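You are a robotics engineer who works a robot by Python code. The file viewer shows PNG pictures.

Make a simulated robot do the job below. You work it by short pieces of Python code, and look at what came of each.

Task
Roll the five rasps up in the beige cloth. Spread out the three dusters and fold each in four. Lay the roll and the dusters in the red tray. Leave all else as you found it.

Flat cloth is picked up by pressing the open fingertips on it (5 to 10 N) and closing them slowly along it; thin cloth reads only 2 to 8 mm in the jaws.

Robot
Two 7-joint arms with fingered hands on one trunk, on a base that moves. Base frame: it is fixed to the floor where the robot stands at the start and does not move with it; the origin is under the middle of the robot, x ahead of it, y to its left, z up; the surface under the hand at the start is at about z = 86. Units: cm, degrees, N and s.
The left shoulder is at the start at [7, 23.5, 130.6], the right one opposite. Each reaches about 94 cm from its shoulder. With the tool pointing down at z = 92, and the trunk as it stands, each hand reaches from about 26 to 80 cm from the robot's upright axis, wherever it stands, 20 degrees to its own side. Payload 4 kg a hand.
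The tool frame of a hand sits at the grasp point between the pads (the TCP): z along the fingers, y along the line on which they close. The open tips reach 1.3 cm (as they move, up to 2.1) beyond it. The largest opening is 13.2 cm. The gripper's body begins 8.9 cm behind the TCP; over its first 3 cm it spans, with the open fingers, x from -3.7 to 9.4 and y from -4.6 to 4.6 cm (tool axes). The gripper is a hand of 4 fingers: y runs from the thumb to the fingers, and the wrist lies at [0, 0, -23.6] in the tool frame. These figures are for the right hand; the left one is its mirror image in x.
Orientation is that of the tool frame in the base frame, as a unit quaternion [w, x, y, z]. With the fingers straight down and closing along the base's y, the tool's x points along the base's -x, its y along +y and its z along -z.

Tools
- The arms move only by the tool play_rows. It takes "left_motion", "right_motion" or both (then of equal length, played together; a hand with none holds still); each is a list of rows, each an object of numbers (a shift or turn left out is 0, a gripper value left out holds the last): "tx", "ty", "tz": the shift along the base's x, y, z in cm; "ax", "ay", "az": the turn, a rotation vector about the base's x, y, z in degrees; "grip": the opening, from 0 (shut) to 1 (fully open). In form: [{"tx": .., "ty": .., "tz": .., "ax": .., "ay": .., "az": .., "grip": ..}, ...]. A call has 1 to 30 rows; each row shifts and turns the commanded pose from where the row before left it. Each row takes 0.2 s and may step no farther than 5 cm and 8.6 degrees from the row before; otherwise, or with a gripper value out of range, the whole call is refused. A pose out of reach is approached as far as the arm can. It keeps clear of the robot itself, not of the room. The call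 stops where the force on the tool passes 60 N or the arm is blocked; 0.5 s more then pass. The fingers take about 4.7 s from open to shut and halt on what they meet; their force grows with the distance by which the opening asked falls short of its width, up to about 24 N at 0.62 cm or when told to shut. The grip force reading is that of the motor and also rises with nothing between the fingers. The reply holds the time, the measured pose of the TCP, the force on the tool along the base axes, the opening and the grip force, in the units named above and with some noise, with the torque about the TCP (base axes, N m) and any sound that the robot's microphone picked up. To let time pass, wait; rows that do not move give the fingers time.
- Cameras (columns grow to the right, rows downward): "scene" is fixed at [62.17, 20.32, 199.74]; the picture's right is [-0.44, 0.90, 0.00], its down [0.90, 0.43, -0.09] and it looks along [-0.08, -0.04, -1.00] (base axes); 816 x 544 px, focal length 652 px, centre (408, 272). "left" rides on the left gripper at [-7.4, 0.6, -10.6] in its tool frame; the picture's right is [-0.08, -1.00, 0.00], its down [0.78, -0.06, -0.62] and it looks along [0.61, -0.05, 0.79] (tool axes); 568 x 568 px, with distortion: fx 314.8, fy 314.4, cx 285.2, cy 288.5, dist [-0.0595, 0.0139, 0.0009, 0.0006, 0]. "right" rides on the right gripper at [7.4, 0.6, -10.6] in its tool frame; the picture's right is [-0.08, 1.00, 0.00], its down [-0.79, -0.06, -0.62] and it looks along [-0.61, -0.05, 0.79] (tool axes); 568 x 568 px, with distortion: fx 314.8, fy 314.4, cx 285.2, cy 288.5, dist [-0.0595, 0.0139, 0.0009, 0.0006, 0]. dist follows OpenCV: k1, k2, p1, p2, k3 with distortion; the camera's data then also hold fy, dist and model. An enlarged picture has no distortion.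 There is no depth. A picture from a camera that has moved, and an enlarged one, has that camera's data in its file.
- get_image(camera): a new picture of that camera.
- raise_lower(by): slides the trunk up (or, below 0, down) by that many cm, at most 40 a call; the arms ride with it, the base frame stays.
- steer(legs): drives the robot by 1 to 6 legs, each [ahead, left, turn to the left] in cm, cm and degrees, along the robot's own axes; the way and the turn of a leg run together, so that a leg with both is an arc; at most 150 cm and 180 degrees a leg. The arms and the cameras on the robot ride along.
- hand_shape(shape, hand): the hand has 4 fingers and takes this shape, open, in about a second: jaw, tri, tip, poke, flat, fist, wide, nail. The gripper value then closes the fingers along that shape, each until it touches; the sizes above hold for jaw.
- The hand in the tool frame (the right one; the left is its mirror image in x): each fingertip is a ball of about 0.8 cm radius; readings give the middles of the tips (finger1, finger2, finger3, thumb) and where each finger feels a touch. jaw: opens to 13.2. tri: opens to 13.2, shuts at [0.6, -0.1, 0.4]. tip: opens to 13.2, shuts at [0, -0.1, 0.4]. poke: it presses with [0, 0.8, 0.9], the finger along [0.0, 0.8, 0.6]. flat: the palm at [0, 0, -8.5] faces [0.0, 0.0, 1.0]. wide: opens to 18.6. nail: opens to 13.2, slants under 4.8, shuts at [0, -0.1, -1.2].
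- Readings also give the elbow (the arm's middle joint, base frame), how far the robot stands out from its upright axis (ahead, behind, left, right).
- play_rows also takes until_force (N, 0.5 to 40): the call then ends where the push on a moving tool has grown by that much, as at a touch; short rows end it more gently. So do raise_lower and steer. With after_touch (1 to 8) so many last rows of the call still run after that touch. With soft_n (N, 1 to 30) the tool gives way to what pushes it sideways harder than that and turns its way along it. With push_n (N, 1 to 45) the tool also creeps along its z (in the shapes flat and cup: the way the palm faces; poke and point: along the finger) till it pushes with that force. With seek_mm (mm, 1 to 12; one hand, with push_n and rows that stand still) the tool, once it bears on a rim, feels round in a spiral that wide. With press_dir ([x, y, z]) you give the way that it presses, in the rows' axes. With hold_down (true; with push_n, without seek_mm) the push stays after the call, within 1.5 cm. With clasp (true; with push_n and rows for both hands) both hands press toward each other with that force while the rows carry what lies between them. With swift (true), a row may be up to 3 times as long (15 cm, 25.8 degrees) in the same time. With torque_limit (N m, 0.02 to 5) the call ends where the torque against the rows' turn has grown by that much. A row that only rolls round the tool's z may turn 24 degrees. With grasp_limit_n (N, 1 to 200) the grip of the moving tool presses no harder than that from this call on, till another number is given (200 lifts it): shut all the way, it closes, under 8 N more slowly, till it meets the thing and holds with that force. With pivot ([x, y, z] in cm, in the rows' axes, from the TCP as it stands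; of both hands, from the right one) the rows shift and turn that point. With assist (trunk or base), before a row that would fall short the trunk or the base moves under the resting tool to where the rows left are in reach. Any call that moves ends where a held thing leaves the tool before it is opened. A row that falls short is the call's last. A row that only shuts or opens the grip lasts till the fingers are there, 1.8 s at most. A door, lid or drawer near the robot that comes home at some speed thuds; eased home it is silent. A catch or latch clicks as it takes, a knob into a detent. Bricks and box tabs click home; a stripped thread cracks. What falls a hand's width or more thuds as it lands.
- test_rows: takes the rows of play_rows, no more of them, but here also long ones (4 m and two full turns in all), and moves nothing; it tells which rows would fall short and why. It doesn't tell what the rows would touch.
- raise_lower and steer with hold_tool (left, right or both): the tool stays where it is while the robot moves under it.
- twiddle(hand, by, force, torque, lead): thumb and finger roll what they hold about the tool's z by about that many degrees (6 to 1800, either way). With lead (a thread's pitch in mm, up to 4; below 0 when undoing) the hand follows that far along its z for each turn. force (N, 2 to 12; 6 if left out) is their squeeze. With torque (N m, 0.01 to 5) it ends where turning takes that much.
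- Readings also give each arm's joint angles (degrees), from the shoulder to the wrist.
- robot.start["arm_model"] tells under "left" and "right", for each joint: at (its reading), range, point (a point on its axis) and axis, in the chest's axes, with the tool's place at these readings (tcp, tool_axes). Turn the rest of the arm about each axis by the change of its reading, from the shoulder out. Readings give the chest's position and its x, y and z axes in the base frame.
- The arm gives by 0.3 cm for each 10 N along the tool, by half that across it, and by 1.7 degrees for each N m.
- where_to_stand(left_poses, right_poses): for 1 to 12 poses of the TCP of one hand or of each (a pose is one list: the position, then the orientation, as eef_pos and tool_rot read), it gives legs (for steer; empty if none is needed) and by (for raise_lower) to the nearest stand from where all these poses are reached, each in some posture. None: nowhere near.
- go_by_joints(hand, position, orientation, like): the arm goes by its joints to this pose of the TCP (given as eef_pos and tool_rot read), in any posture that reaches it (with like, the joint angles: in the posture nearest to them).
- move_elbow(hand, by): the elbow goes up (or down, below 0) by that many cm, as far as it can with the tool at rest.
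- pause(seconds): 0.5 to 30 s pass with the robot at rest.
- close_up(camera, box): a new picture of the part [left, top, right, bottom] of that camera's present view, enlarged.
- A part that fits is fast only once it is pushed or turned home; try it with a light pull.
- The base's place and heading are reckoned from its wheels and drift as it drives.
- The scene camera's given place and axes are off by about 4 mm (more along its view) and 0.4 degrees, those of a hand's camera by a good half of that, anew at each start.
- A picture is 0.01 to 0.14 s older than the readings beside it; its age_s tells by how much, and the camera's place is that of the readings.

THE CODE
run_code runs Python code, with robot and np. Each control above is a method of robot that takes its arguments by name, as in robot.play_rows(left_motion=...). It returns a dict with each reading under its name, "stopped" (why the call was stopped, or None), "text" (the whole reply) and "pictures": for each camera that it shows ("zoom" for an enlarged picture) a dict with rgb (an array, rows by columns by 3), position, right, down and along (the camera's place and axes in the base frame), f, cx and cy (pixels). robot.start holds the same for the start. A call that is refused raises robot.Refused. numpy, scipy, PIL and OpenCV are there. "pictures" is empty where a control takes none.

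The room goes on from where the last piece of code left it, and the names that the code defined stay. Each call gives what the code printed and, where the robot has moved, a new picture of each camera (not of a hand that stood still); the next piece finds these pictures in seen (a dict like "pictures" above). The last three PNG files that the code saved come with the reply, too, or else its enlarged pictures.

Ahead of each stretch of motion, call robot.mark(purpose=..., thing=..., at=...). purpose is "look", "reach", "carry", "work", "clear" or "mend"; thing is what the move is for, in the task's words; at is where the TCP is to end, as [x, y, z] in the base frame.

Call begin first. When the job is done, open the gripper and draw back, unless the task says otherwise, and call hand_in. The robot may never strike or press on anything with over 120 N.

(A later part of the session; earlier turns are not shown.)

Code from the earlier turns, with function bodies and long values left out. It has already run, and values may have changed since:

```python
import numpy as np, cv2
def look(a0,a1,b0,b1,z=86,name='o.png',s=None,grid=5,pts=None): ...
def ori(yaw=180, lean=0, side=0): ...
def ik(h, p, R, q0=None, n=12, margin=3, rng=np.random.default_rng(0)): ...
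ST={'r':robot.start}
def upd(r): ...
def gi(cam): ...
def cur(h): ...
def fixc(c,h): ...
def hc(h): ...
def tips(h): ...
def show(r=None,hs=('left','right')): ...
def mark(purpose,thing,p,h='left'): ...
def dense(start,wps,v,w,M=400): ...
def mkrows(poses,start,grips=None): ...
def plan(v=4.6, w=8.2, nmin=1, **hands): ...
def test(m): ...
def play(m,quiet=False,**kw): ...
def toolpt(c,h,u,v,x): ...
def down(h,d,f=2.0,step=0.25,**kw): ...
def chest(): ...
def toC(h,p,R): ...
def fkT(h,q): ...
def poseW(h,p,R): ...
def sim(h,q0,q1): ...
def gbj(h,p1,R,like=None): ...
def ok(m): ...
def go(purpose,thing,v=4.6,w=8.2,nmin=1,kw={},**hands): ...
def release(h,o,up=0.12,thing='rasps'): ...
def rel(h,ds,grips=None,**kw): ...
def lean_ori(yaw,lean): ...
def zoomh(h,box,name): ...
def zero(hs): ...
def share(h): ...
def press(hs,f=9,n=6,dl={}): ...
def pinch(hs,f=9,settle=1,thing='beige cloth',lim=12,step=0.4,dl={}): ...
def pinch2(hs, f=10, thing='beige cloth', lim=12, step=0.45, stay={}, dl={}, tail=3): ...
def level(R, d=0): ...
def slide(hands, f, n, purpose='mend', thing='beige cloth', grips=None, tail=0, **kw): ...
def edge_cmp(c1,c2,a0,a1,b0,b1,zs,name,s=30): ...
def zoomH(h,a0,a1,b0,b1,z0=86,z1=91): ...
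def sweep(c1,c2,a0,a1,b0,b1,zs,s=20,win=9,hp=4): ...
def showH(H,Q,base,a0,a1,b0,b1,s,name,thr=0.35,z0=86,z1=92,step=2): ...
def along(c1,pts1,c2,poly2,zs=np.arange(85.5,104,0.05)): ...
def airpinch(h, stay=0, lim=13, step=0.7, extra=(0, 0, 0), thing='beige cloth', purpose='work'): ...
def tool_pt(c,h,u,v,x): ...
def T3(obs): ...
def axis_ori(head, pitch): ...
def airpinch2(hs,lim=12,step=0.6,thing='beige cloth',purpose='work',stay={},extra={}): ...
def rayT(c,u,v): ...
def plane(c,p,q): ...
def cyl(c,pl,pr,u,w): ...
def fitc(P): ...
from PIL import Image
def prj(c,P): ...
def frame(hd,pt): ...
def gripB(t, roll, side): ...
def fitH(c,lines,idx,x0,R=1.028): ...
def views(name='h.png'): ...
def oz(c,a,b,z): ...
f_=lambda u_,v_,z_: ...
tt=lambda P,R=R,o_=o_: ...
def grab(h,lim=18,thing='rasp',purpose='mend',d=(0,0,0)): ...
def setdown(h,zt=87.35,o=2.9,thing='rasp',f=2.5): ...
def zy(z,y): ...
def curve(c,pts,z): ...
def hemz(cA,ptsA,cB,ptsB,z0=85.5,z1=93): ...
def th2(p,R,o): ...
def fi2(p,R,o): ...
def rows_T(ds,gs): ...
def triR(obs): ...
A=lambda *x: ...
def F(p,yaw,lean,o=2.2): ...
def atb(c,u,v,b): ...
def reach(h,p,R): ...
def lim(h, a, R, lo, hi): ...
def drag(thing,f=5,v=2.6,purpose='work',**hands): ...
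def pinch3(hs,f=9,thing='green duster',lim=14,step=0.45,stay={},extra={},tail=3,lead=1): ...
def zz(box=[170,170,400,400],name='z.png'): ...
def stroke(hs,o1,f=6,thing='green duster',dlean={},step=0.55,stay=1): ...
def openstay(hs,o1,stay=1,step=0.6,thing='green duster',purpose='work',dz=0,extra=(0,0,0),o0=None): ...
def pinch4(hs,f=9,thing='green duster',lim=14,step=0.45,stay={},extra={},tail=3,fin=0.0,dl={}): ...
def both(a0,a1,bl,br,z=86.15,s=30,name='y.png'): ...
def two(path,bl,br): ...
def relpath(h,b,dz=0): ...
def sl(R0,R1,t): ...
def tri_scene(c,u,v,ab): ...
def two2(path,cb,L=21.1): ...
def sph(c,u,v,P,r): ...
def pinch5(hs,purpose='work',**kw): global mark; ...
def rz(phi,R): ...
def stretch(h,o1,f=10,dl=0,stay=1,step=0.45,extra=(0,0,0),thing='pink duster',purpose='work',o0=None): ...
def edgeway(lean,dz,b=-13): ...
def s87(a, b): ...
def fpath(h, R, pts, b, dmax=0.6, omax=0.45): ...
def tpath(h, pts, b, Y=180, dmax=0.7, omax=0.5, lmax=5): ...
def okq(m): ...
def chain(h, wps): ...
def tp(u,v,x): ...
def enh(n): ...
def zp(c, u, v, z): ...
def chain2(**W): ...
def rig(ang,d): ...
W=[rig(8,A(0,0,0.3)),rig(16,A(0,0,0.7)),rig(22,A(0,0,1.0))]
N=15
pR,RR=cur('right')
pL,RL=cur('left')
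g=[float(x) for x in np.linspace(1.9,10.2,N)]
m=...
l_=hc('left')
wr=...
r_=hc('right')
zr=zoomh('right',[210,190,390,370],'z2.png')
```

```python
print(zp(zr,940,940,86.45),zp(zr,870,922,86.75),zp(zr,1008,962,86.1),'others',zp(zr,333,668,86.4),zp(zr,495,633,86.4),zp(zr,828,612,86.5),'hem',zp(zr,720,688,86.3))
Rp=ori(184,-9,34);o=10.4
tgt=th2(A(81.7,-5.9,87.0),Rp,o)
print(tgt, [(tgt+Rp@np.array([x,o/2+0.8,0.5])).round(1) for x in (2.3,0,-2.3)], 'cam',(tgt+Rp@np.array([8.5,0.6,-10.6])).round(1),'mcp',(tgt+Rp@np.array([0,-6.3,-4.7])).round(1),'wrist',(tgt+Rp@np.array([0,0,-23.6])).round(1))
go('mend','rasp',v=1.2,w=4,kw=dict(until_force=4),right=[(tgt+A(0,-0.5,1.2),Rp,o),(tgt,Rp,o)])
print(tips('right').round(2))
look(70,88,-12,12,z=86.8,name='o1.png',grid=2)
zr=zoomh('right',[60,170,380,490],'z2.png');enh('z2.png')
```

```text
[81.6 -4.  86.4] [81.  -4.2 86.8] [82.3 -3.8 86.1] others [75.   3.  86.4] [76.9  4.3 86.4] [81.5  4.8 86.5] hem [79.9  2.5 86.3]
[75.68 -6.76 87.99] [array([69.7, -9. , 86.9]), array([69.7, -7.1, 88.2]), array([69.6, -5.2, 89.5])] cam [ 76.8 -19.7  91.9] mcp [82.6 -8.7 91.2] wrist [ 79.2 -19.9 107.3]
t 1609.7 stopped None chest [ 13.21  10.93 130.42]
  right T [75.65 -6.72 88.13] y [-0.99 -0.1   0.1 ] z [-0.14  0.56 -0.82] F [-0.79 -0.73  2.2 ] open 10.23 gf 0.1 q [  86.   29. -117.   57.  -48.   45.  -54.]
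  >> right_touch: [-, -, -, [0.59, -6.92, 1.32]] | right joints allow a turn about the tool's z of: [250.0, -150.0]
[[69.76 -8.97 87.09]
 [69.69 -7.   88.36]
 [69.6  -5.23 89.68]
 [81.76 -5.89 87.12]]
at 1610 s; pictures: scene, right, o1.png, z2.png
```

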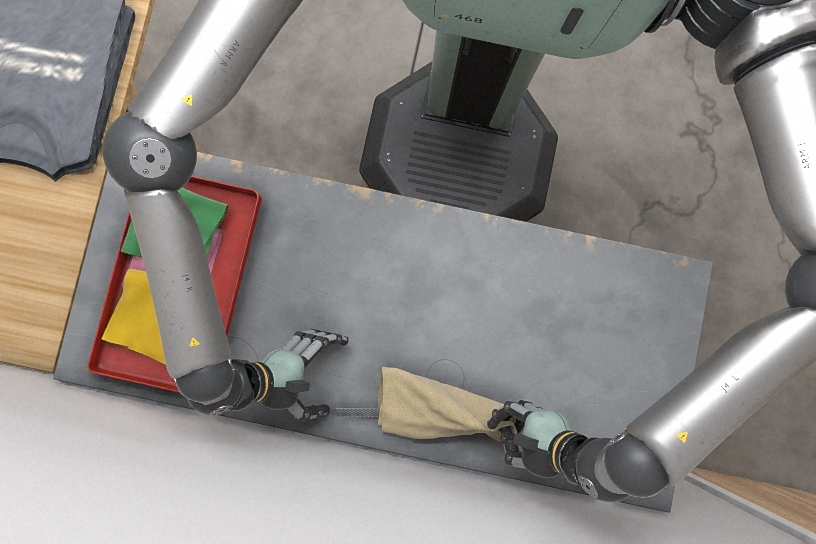

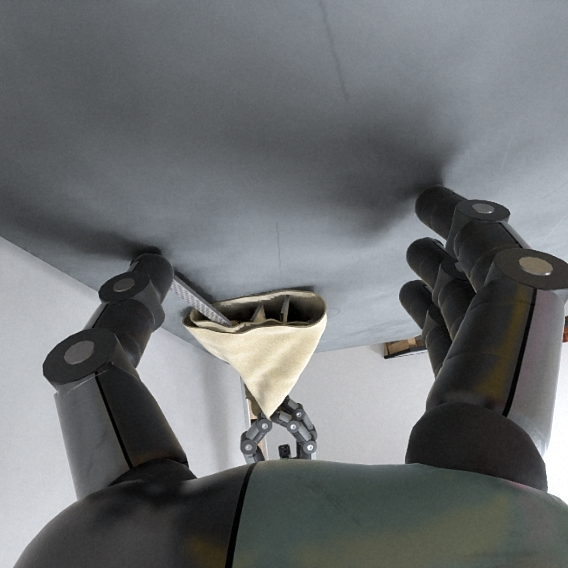

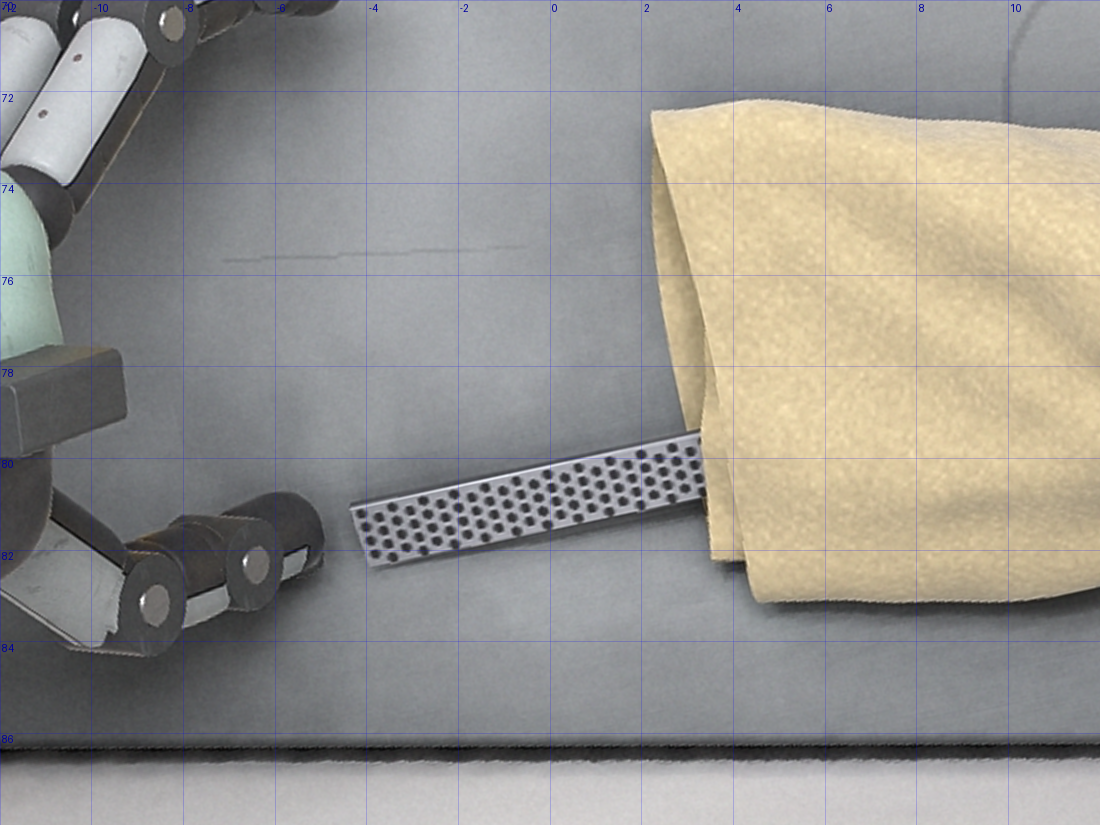

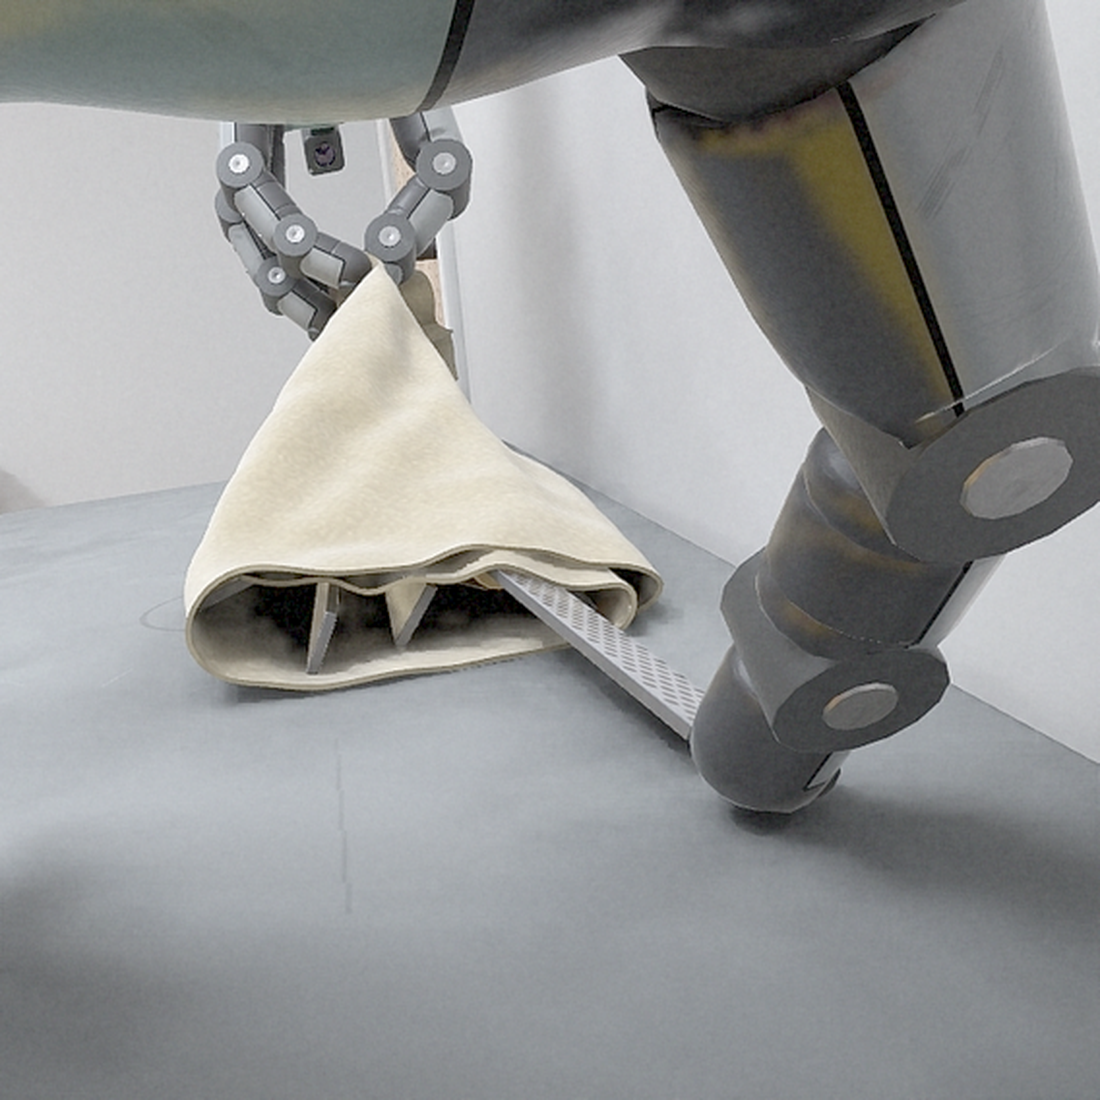

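```python
p,R=cur('right')
mark('mend','rasp',p+A(-1.0,5.2,0.05),'right')
ds=[(0.05,0.3,0.05),(0,0.45,0)]+[(-0.12,0.5,0)]*9
rel('right',ds,until_force=4)
print(tips('right').round(2));show(ST['r'],['left'])
look(70,88,-10,14,z=86.8,name='o1.png',grid=2)
zr=zoomh('right',[60,170,380,490],'z2.png');enh('z2.png')
```

```text
t 1612.5 stopped None chest [ 13.22  10.92 130.41]
  right T [74.77 -1.52 88.15] y [-0.99 -0.09  0.1 ] z [-0.14  0.56 -0.82] F [ 0.02 -2.47  3.4 ] open 10.39 gf 0.0 q [  85.   27. -113.   62.  -48.   39.  -48.]
  >> right_touch: [-, -, -, [0.23, -6.82, 1.26]] | right joints allow a turn about the tool's z of: [250.0, -150.0]
[[68.88 -3.76 87.09]
 [68.81 -1.8  88.36]
 [68.71 -0.02 89.68]
 [80.88 -0.71 87.16]]
t 1612.5 stopped None chest [ 13.22  10.92 130.41]
  left T [77.1  22.95 94.77] y [-1.    0.01  0.01] z [-0.02 -0.41 -0.91] F [-0.73 -0.03 -2.  ] open 0.0 gf 15.0 q [  94.   30. -110.   72.  -56.   26.  -43.]
  >> right_touch: [-, -, -, [0.23, -6.82, 1.26]] | right joints allow a turn about the tool's z of: [250.0, -150.0]
at 1612 s; pictures: scene, right, o1.png, z2.png
```

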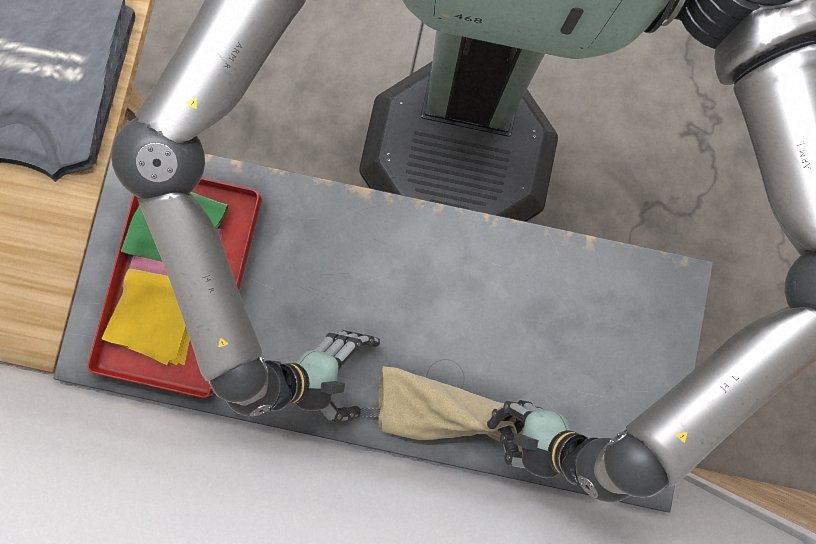

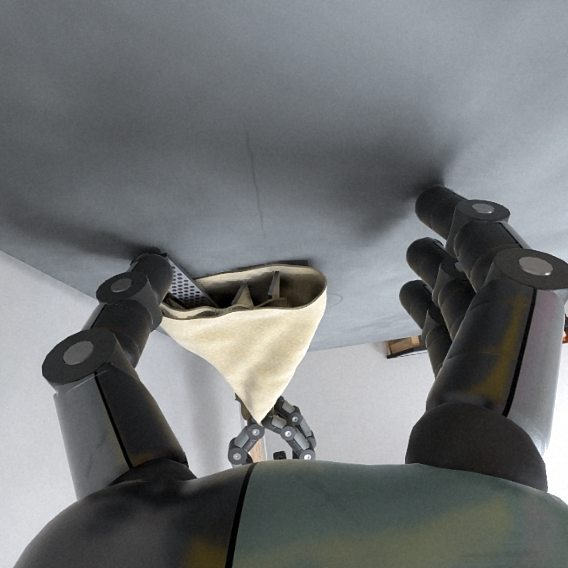

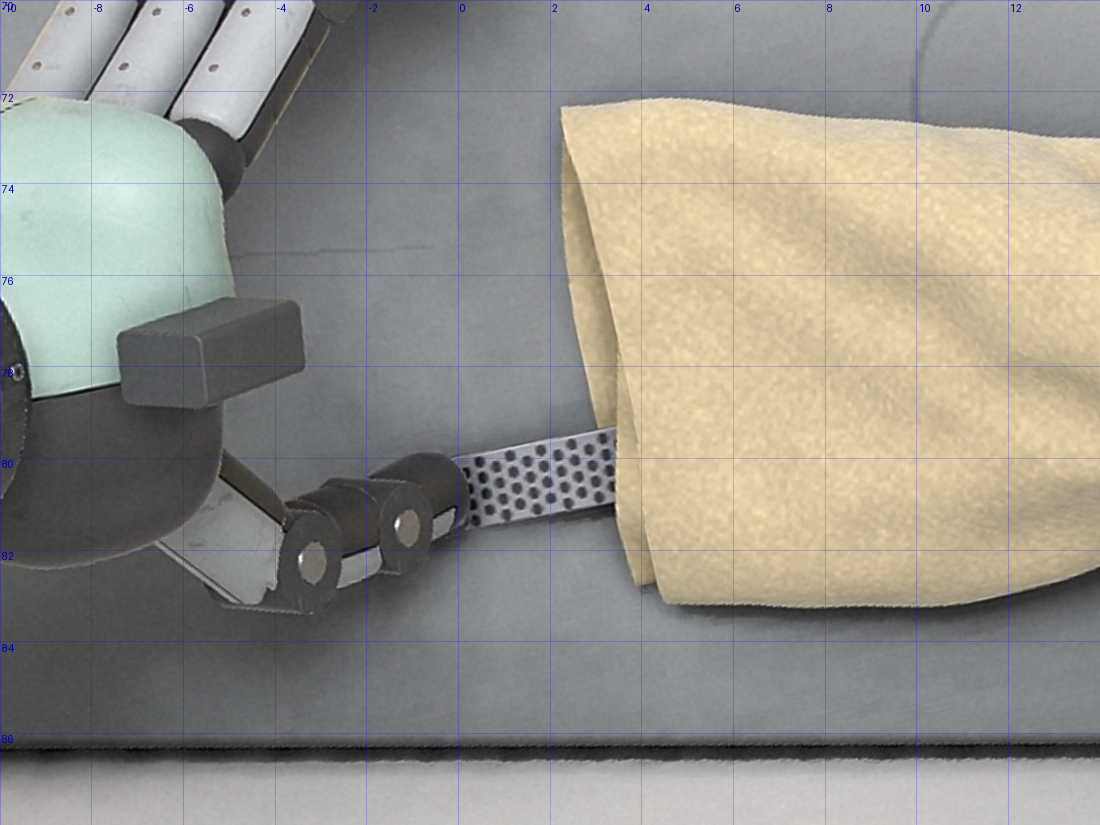

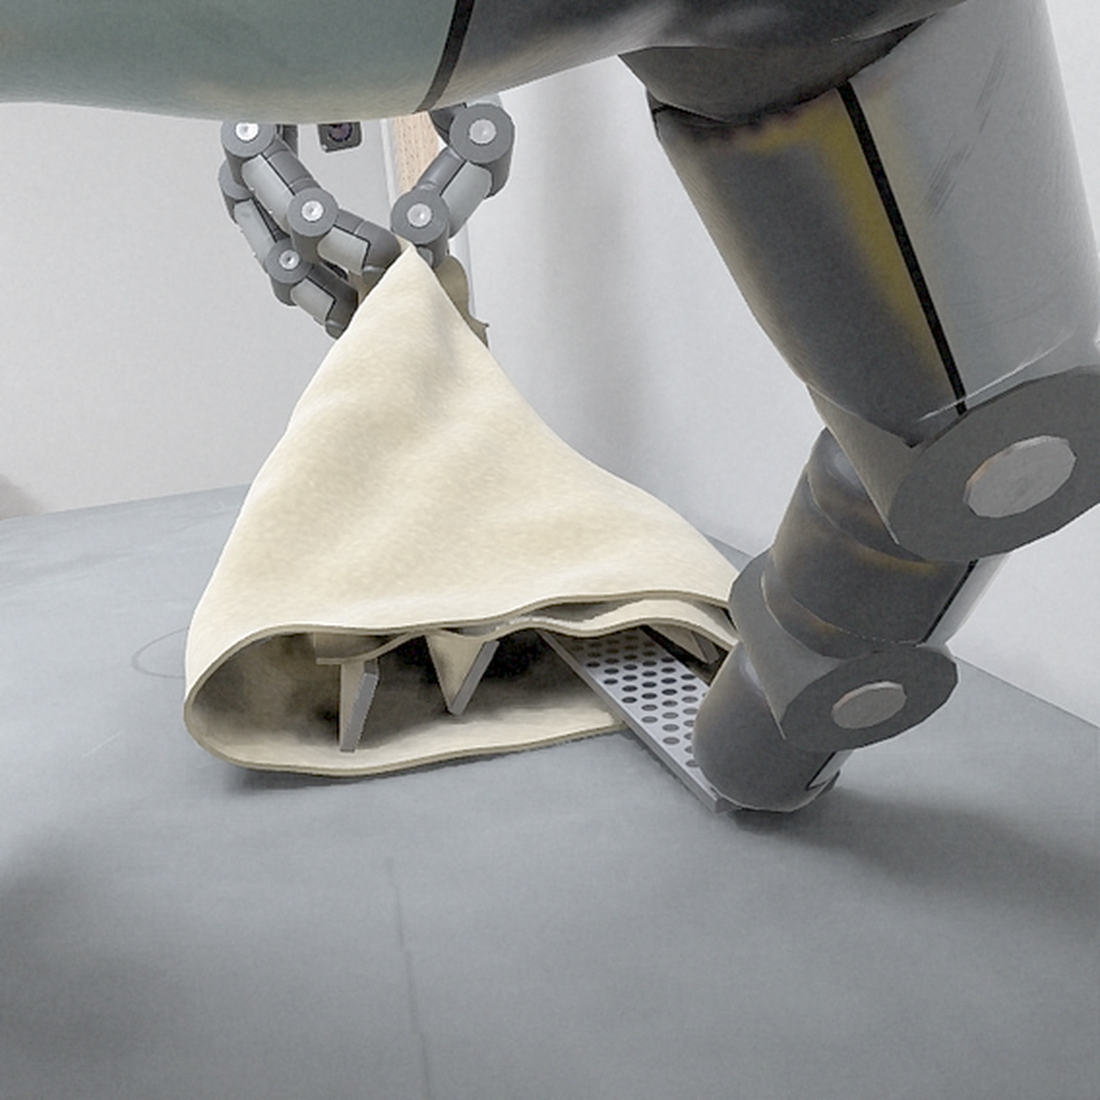

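```python
p,R=cur('right');pL,RL=cur('left')
ds=[(-0.16,0.5,0),(-0.16,0.5,0),(-0.16,0.5,0),(-0.16,0.5,0.03),(-0.16,0.5,0.05),(-0.16,0.5,0.08),(-0.14,0.5,0.1),(-0.12,0.45,0.08),(-0.1,0.35,0.04)]
cs_=np.cumsum(ds,0)
m={'right_motion':mkrows([(p+d,R) for d in cs_],cur('right'),[None]*len(ds)),'left_motion':mkrows([(pL+A(0,0,-min(1.0,0.25*(i+1))),RL) for i in range(len(ds))],cur('left'),[None]*len(ds))}
mark('mend','rasp',p+cs_[-1],'right');play(m,until_force=5)
print(tips('right').round(2))
look(70,88,-6,18,z=87.5,name='o1.png',grid=2)
zr=zoomh('right',[60,150,400,490],'z2.png');enh('z2.png')
zl=zoomh('left',[190,20,410,240],'z1.png');enh('z1.png')
```

```text
t 1615.6 stopped None chest [ 13.22  10.95 130.41]
  right T [73.31  2.84 88.48] y [-0.99 -0.1   0.1 ] z [-0.14  0.56 -0.82] F [-0.02 -0.92  2.8 ] open 10.37 gf 0.2 q [  84.   26. -110.   67.  -48.   34.  -44.]
  left T [77.09 22.97 93.69] y [-1.    0.01  0.01] z [-0.02 -0.41 -0.91] F [-0.22 -0.05 -0.9 ] open 0.0 gf 14.7 q [  93.   30. -110.   71.  -56.   26.  -43.]
  >> right_touch: [-, -, -, [0.55, -6.85, 1.19]] | left joints allow a turn about the tool's z of: [150.0, -230.0] | right joints allow a turn about the tool's z of: [240.0, -160.0]
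[[67.43  0.58 87.43]
 [67.36  2.55 88.69]
 [67.25  4.32 90.01]
 [79.41  3.72 87.62]]
at 1616 s; pictures: scene, right, left, o1.png, z2.png, z1.png
```

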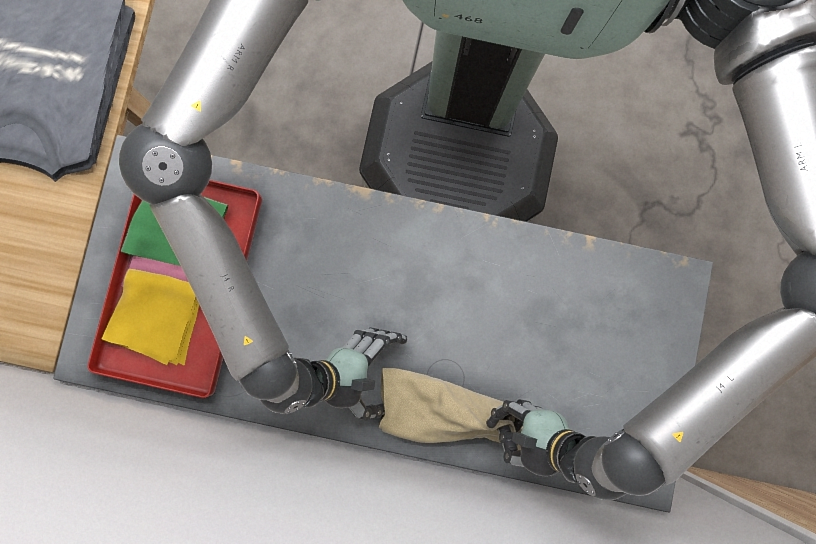

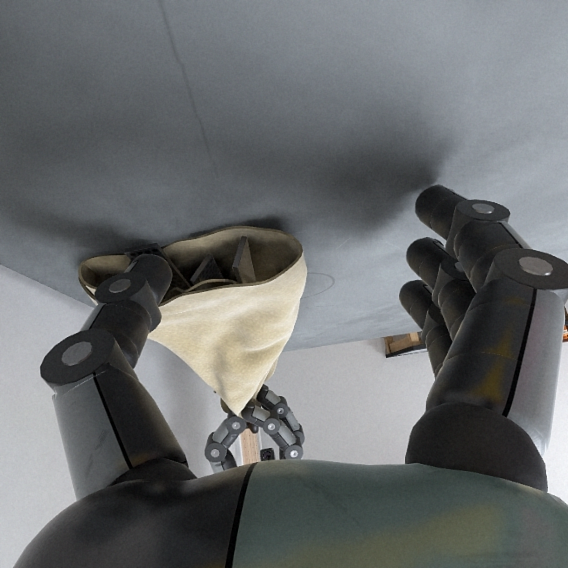

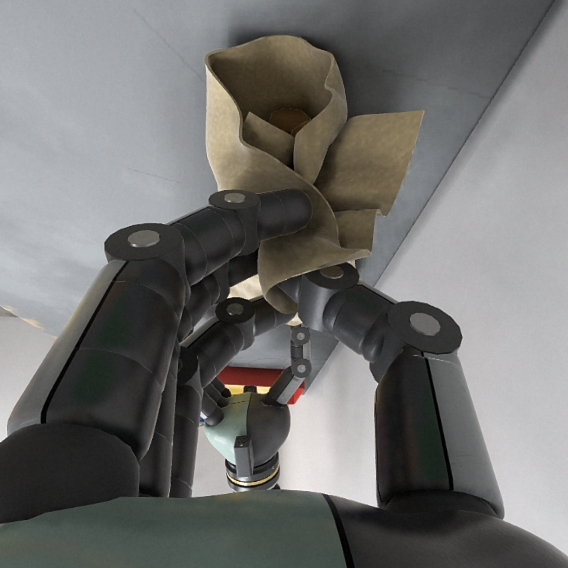

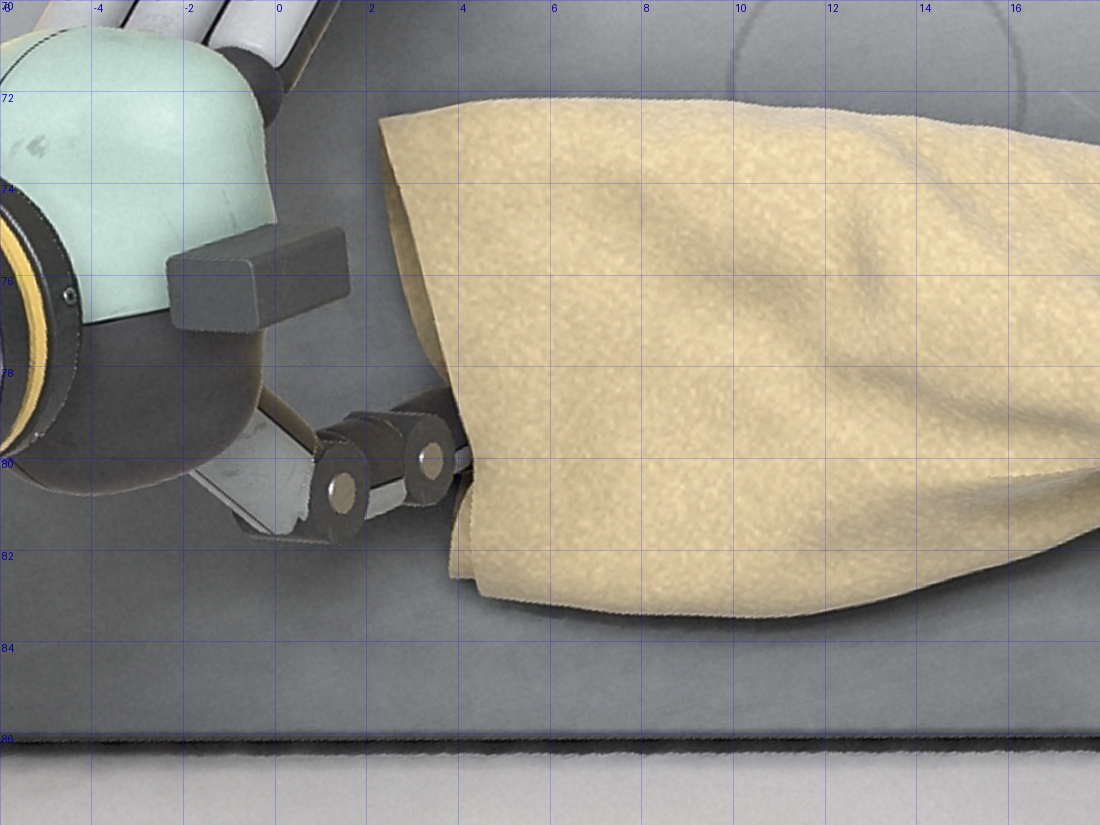

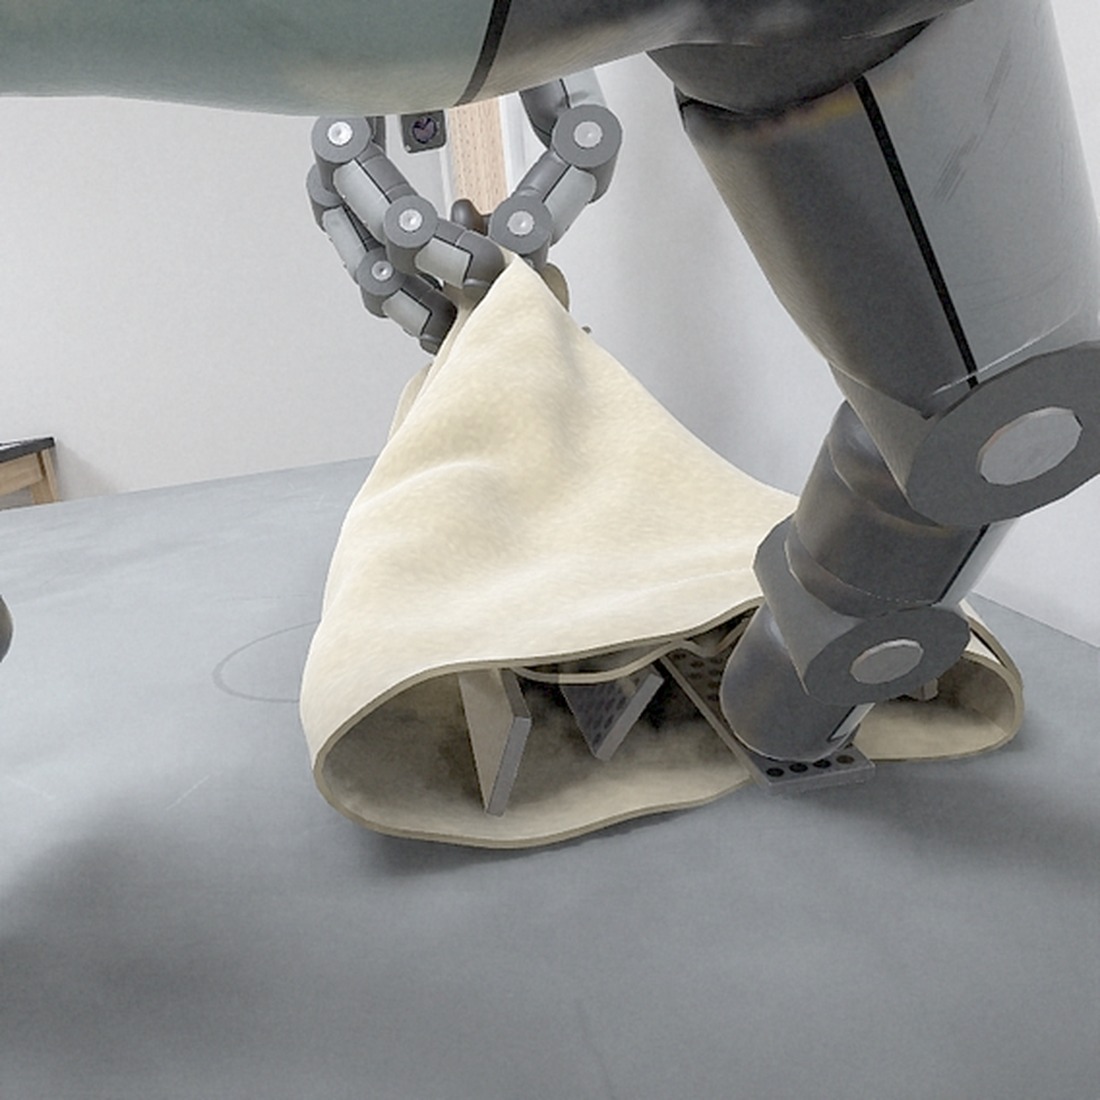

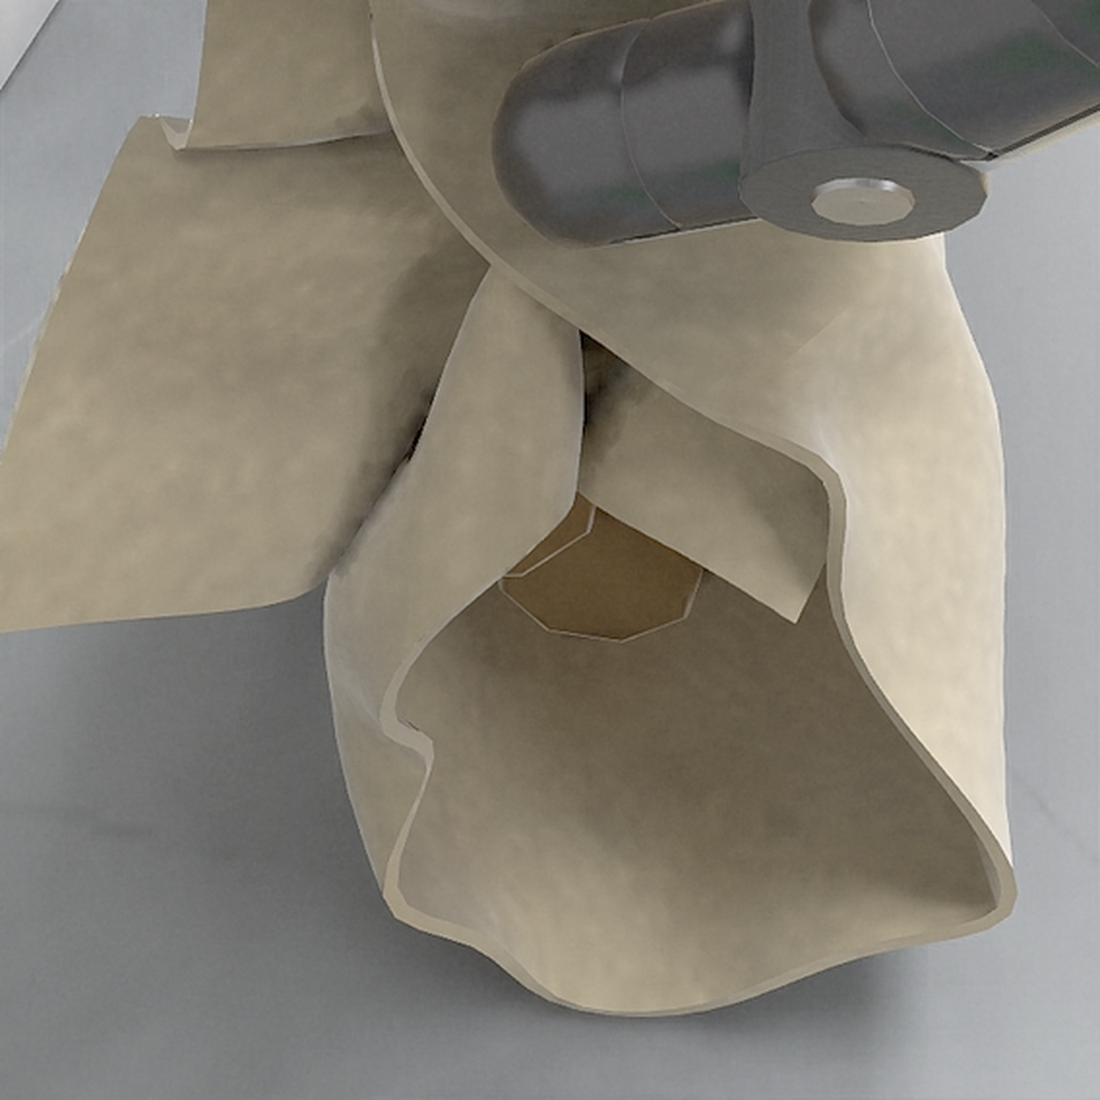

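```python
p,R=cur('right');t=tips('right')[3];Rp=ori(184,-10,41);o=10.4
wr=[(p+A(0,-0.5,0.45),R,None),(th2(t+A(0.1,-1.8,0.6),Rp,o),Rp,None),(th2(A(79.5,0.4,87.7),Rp,o),Rp,None)]
go('mend','rasp',v=0.8,w=3,right=wr)
print(tips('right').round(2))
look(70,88,-6,18,z=87.5,name='o1.png',grid=2)
zr=zoomh('right',[60,150,400,490],'z2.png');enh('z2.png')
```

```text
t 1617.5 stopped None chest [ 13.24  10.92 130.41]
  right T [73.53 -0.63 88.59] y [-0.99 -0.11  0.12] z [-0.17  0.65 -0.74] F [-0.43 -0.92  1.1 ] open 10.42 gf 0.0 q [  82.   29. -110.   63.  -46.   43.  -49.]
  >> right joints allow a turn about the tool's z of: [250.0, -150.0]
[[67.6  -2.75 87.49]
 [67.58 -0.95 88.98]
 [67.53  0.66 90.5 ]
 [79.48  0.25 87.62]]
at 1618 s; pictures: scene, right, o1.png, z2.png
```

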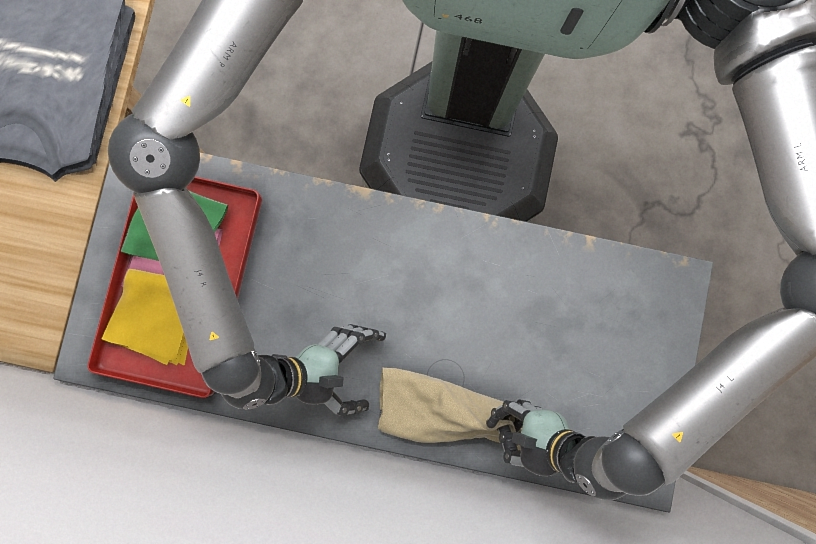

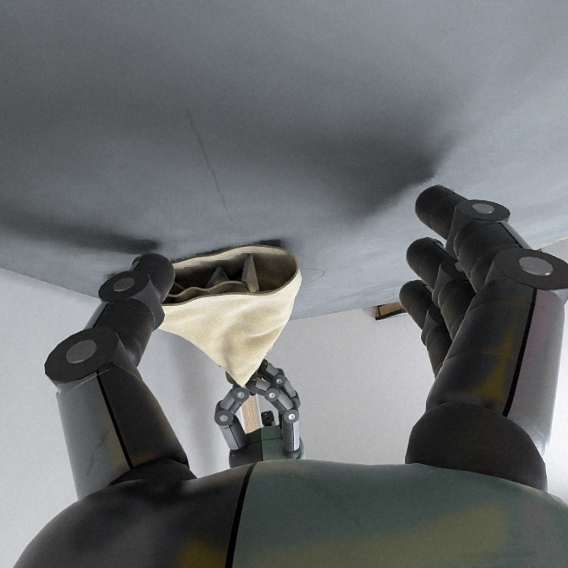

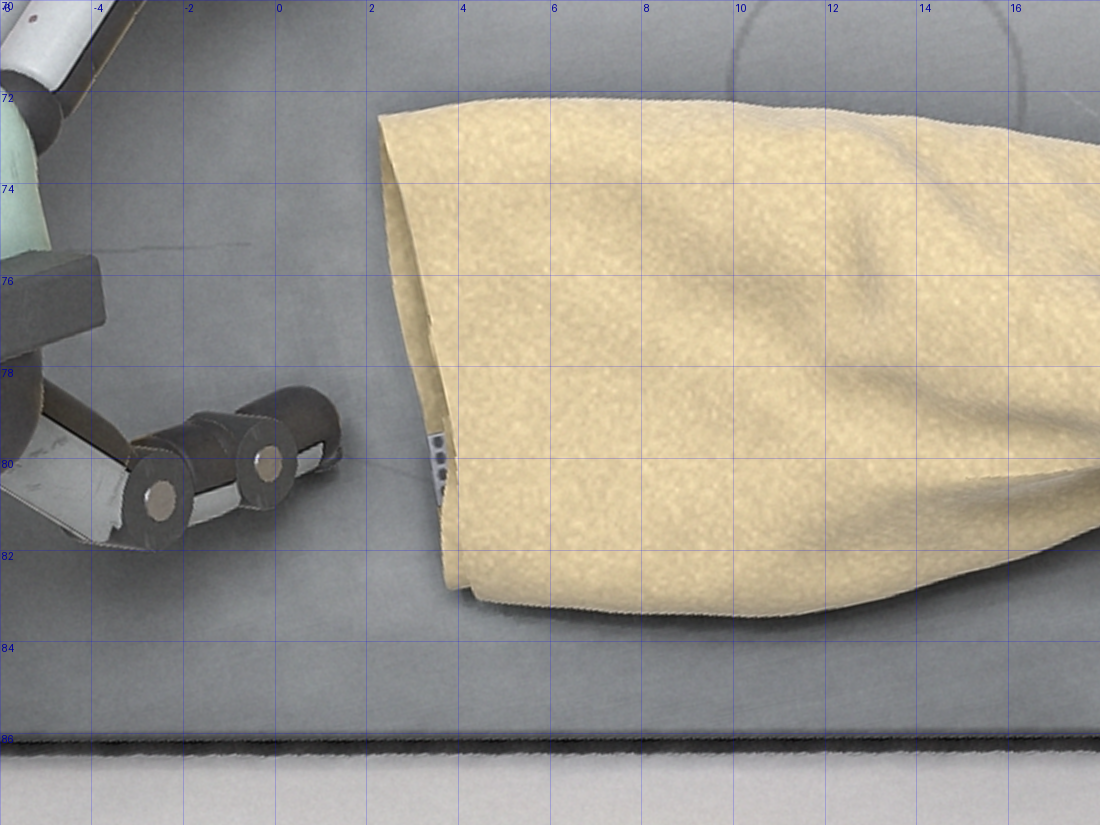

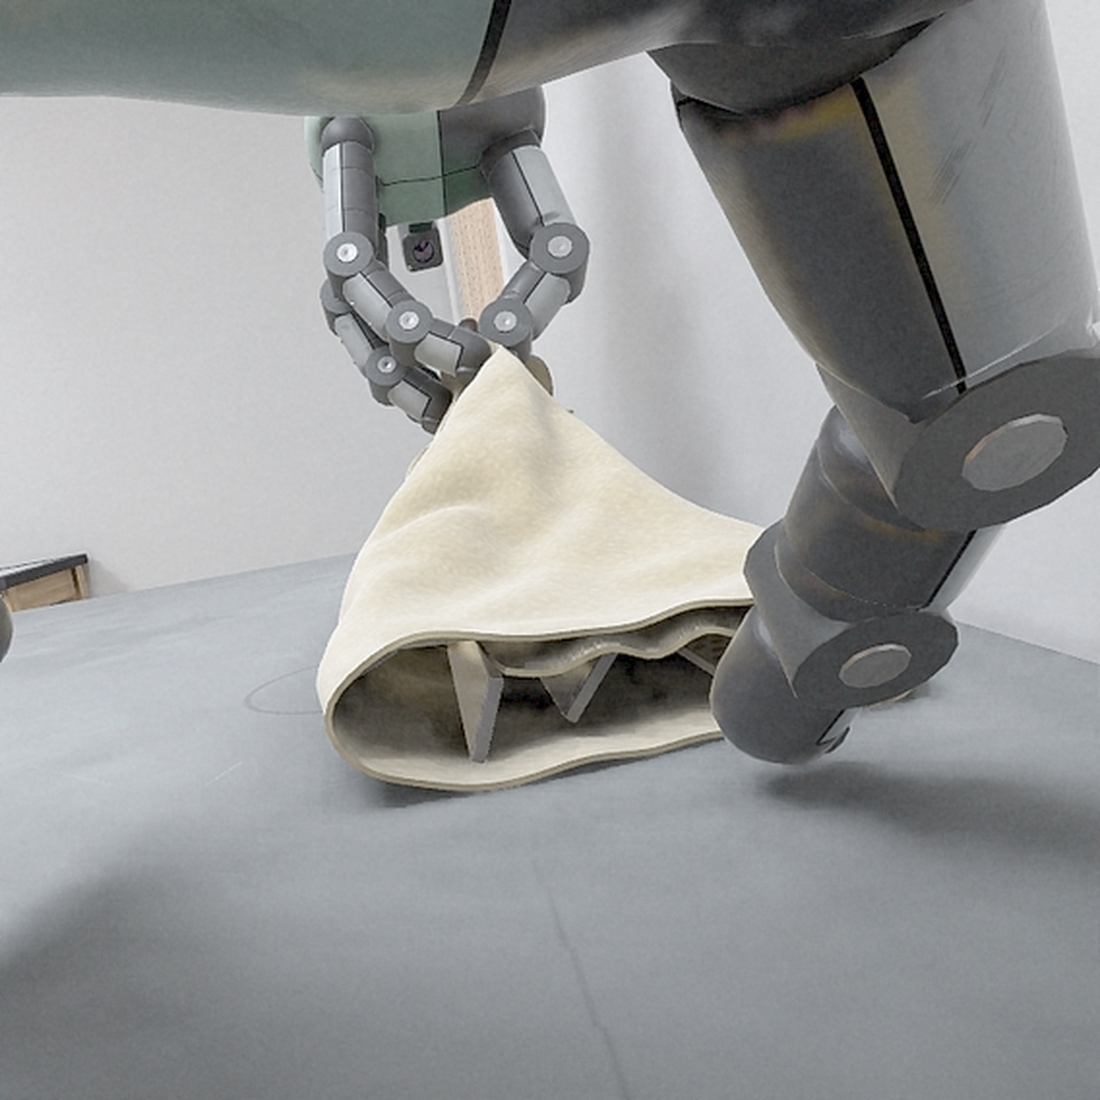

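```python
for z in (86.4,86.6,86.8): print(z,zp(zr,478,760,z),zp(zr,572,720,z),zp(zr,450,790,z))
Rp=ori(184,-10,41);o=10.4
go('mend','rasp',v=1.5,w=3,right=[(th2(A(75.1,1.2,87.45),Rp,o),Rp,None)])
look(70,88,-6,18,z=87.5,name='o1.png',grid=2)
zr=zoomh('right',[10,150,350,490],'z2.png');enh('z2.png')
```

```text
86.4 [74.9  3.  86.4] [76.7  4.6 86.4] [74.3  1.7 86.4]
86.6 [74.9  2.4 86.6] [76.6  3.9 86.6] [74.3  1.1 86.6]
86.8 [74.9  1.8 86.8] [76.6  3.2 86.8] [74.4  0.5 86.8]
t 1618.8 stopped None chest [ 13.17  10.91 130.62]
  right T [69.02  0.21 88.54] y [-0.99 -0.11  0.11] z [-0.16  0.65 -0.74] F [ 0.01 -1.24  0.8 ] open 10.42 gf 0.0 q [  82.   36. -108.   77.  -43.   34.  -45.]
  >> right joints allow a turn about the tool's z of: [240.0, -150.0]
at 1619 s; pictures: scene, right, o1.png, z2.png
```

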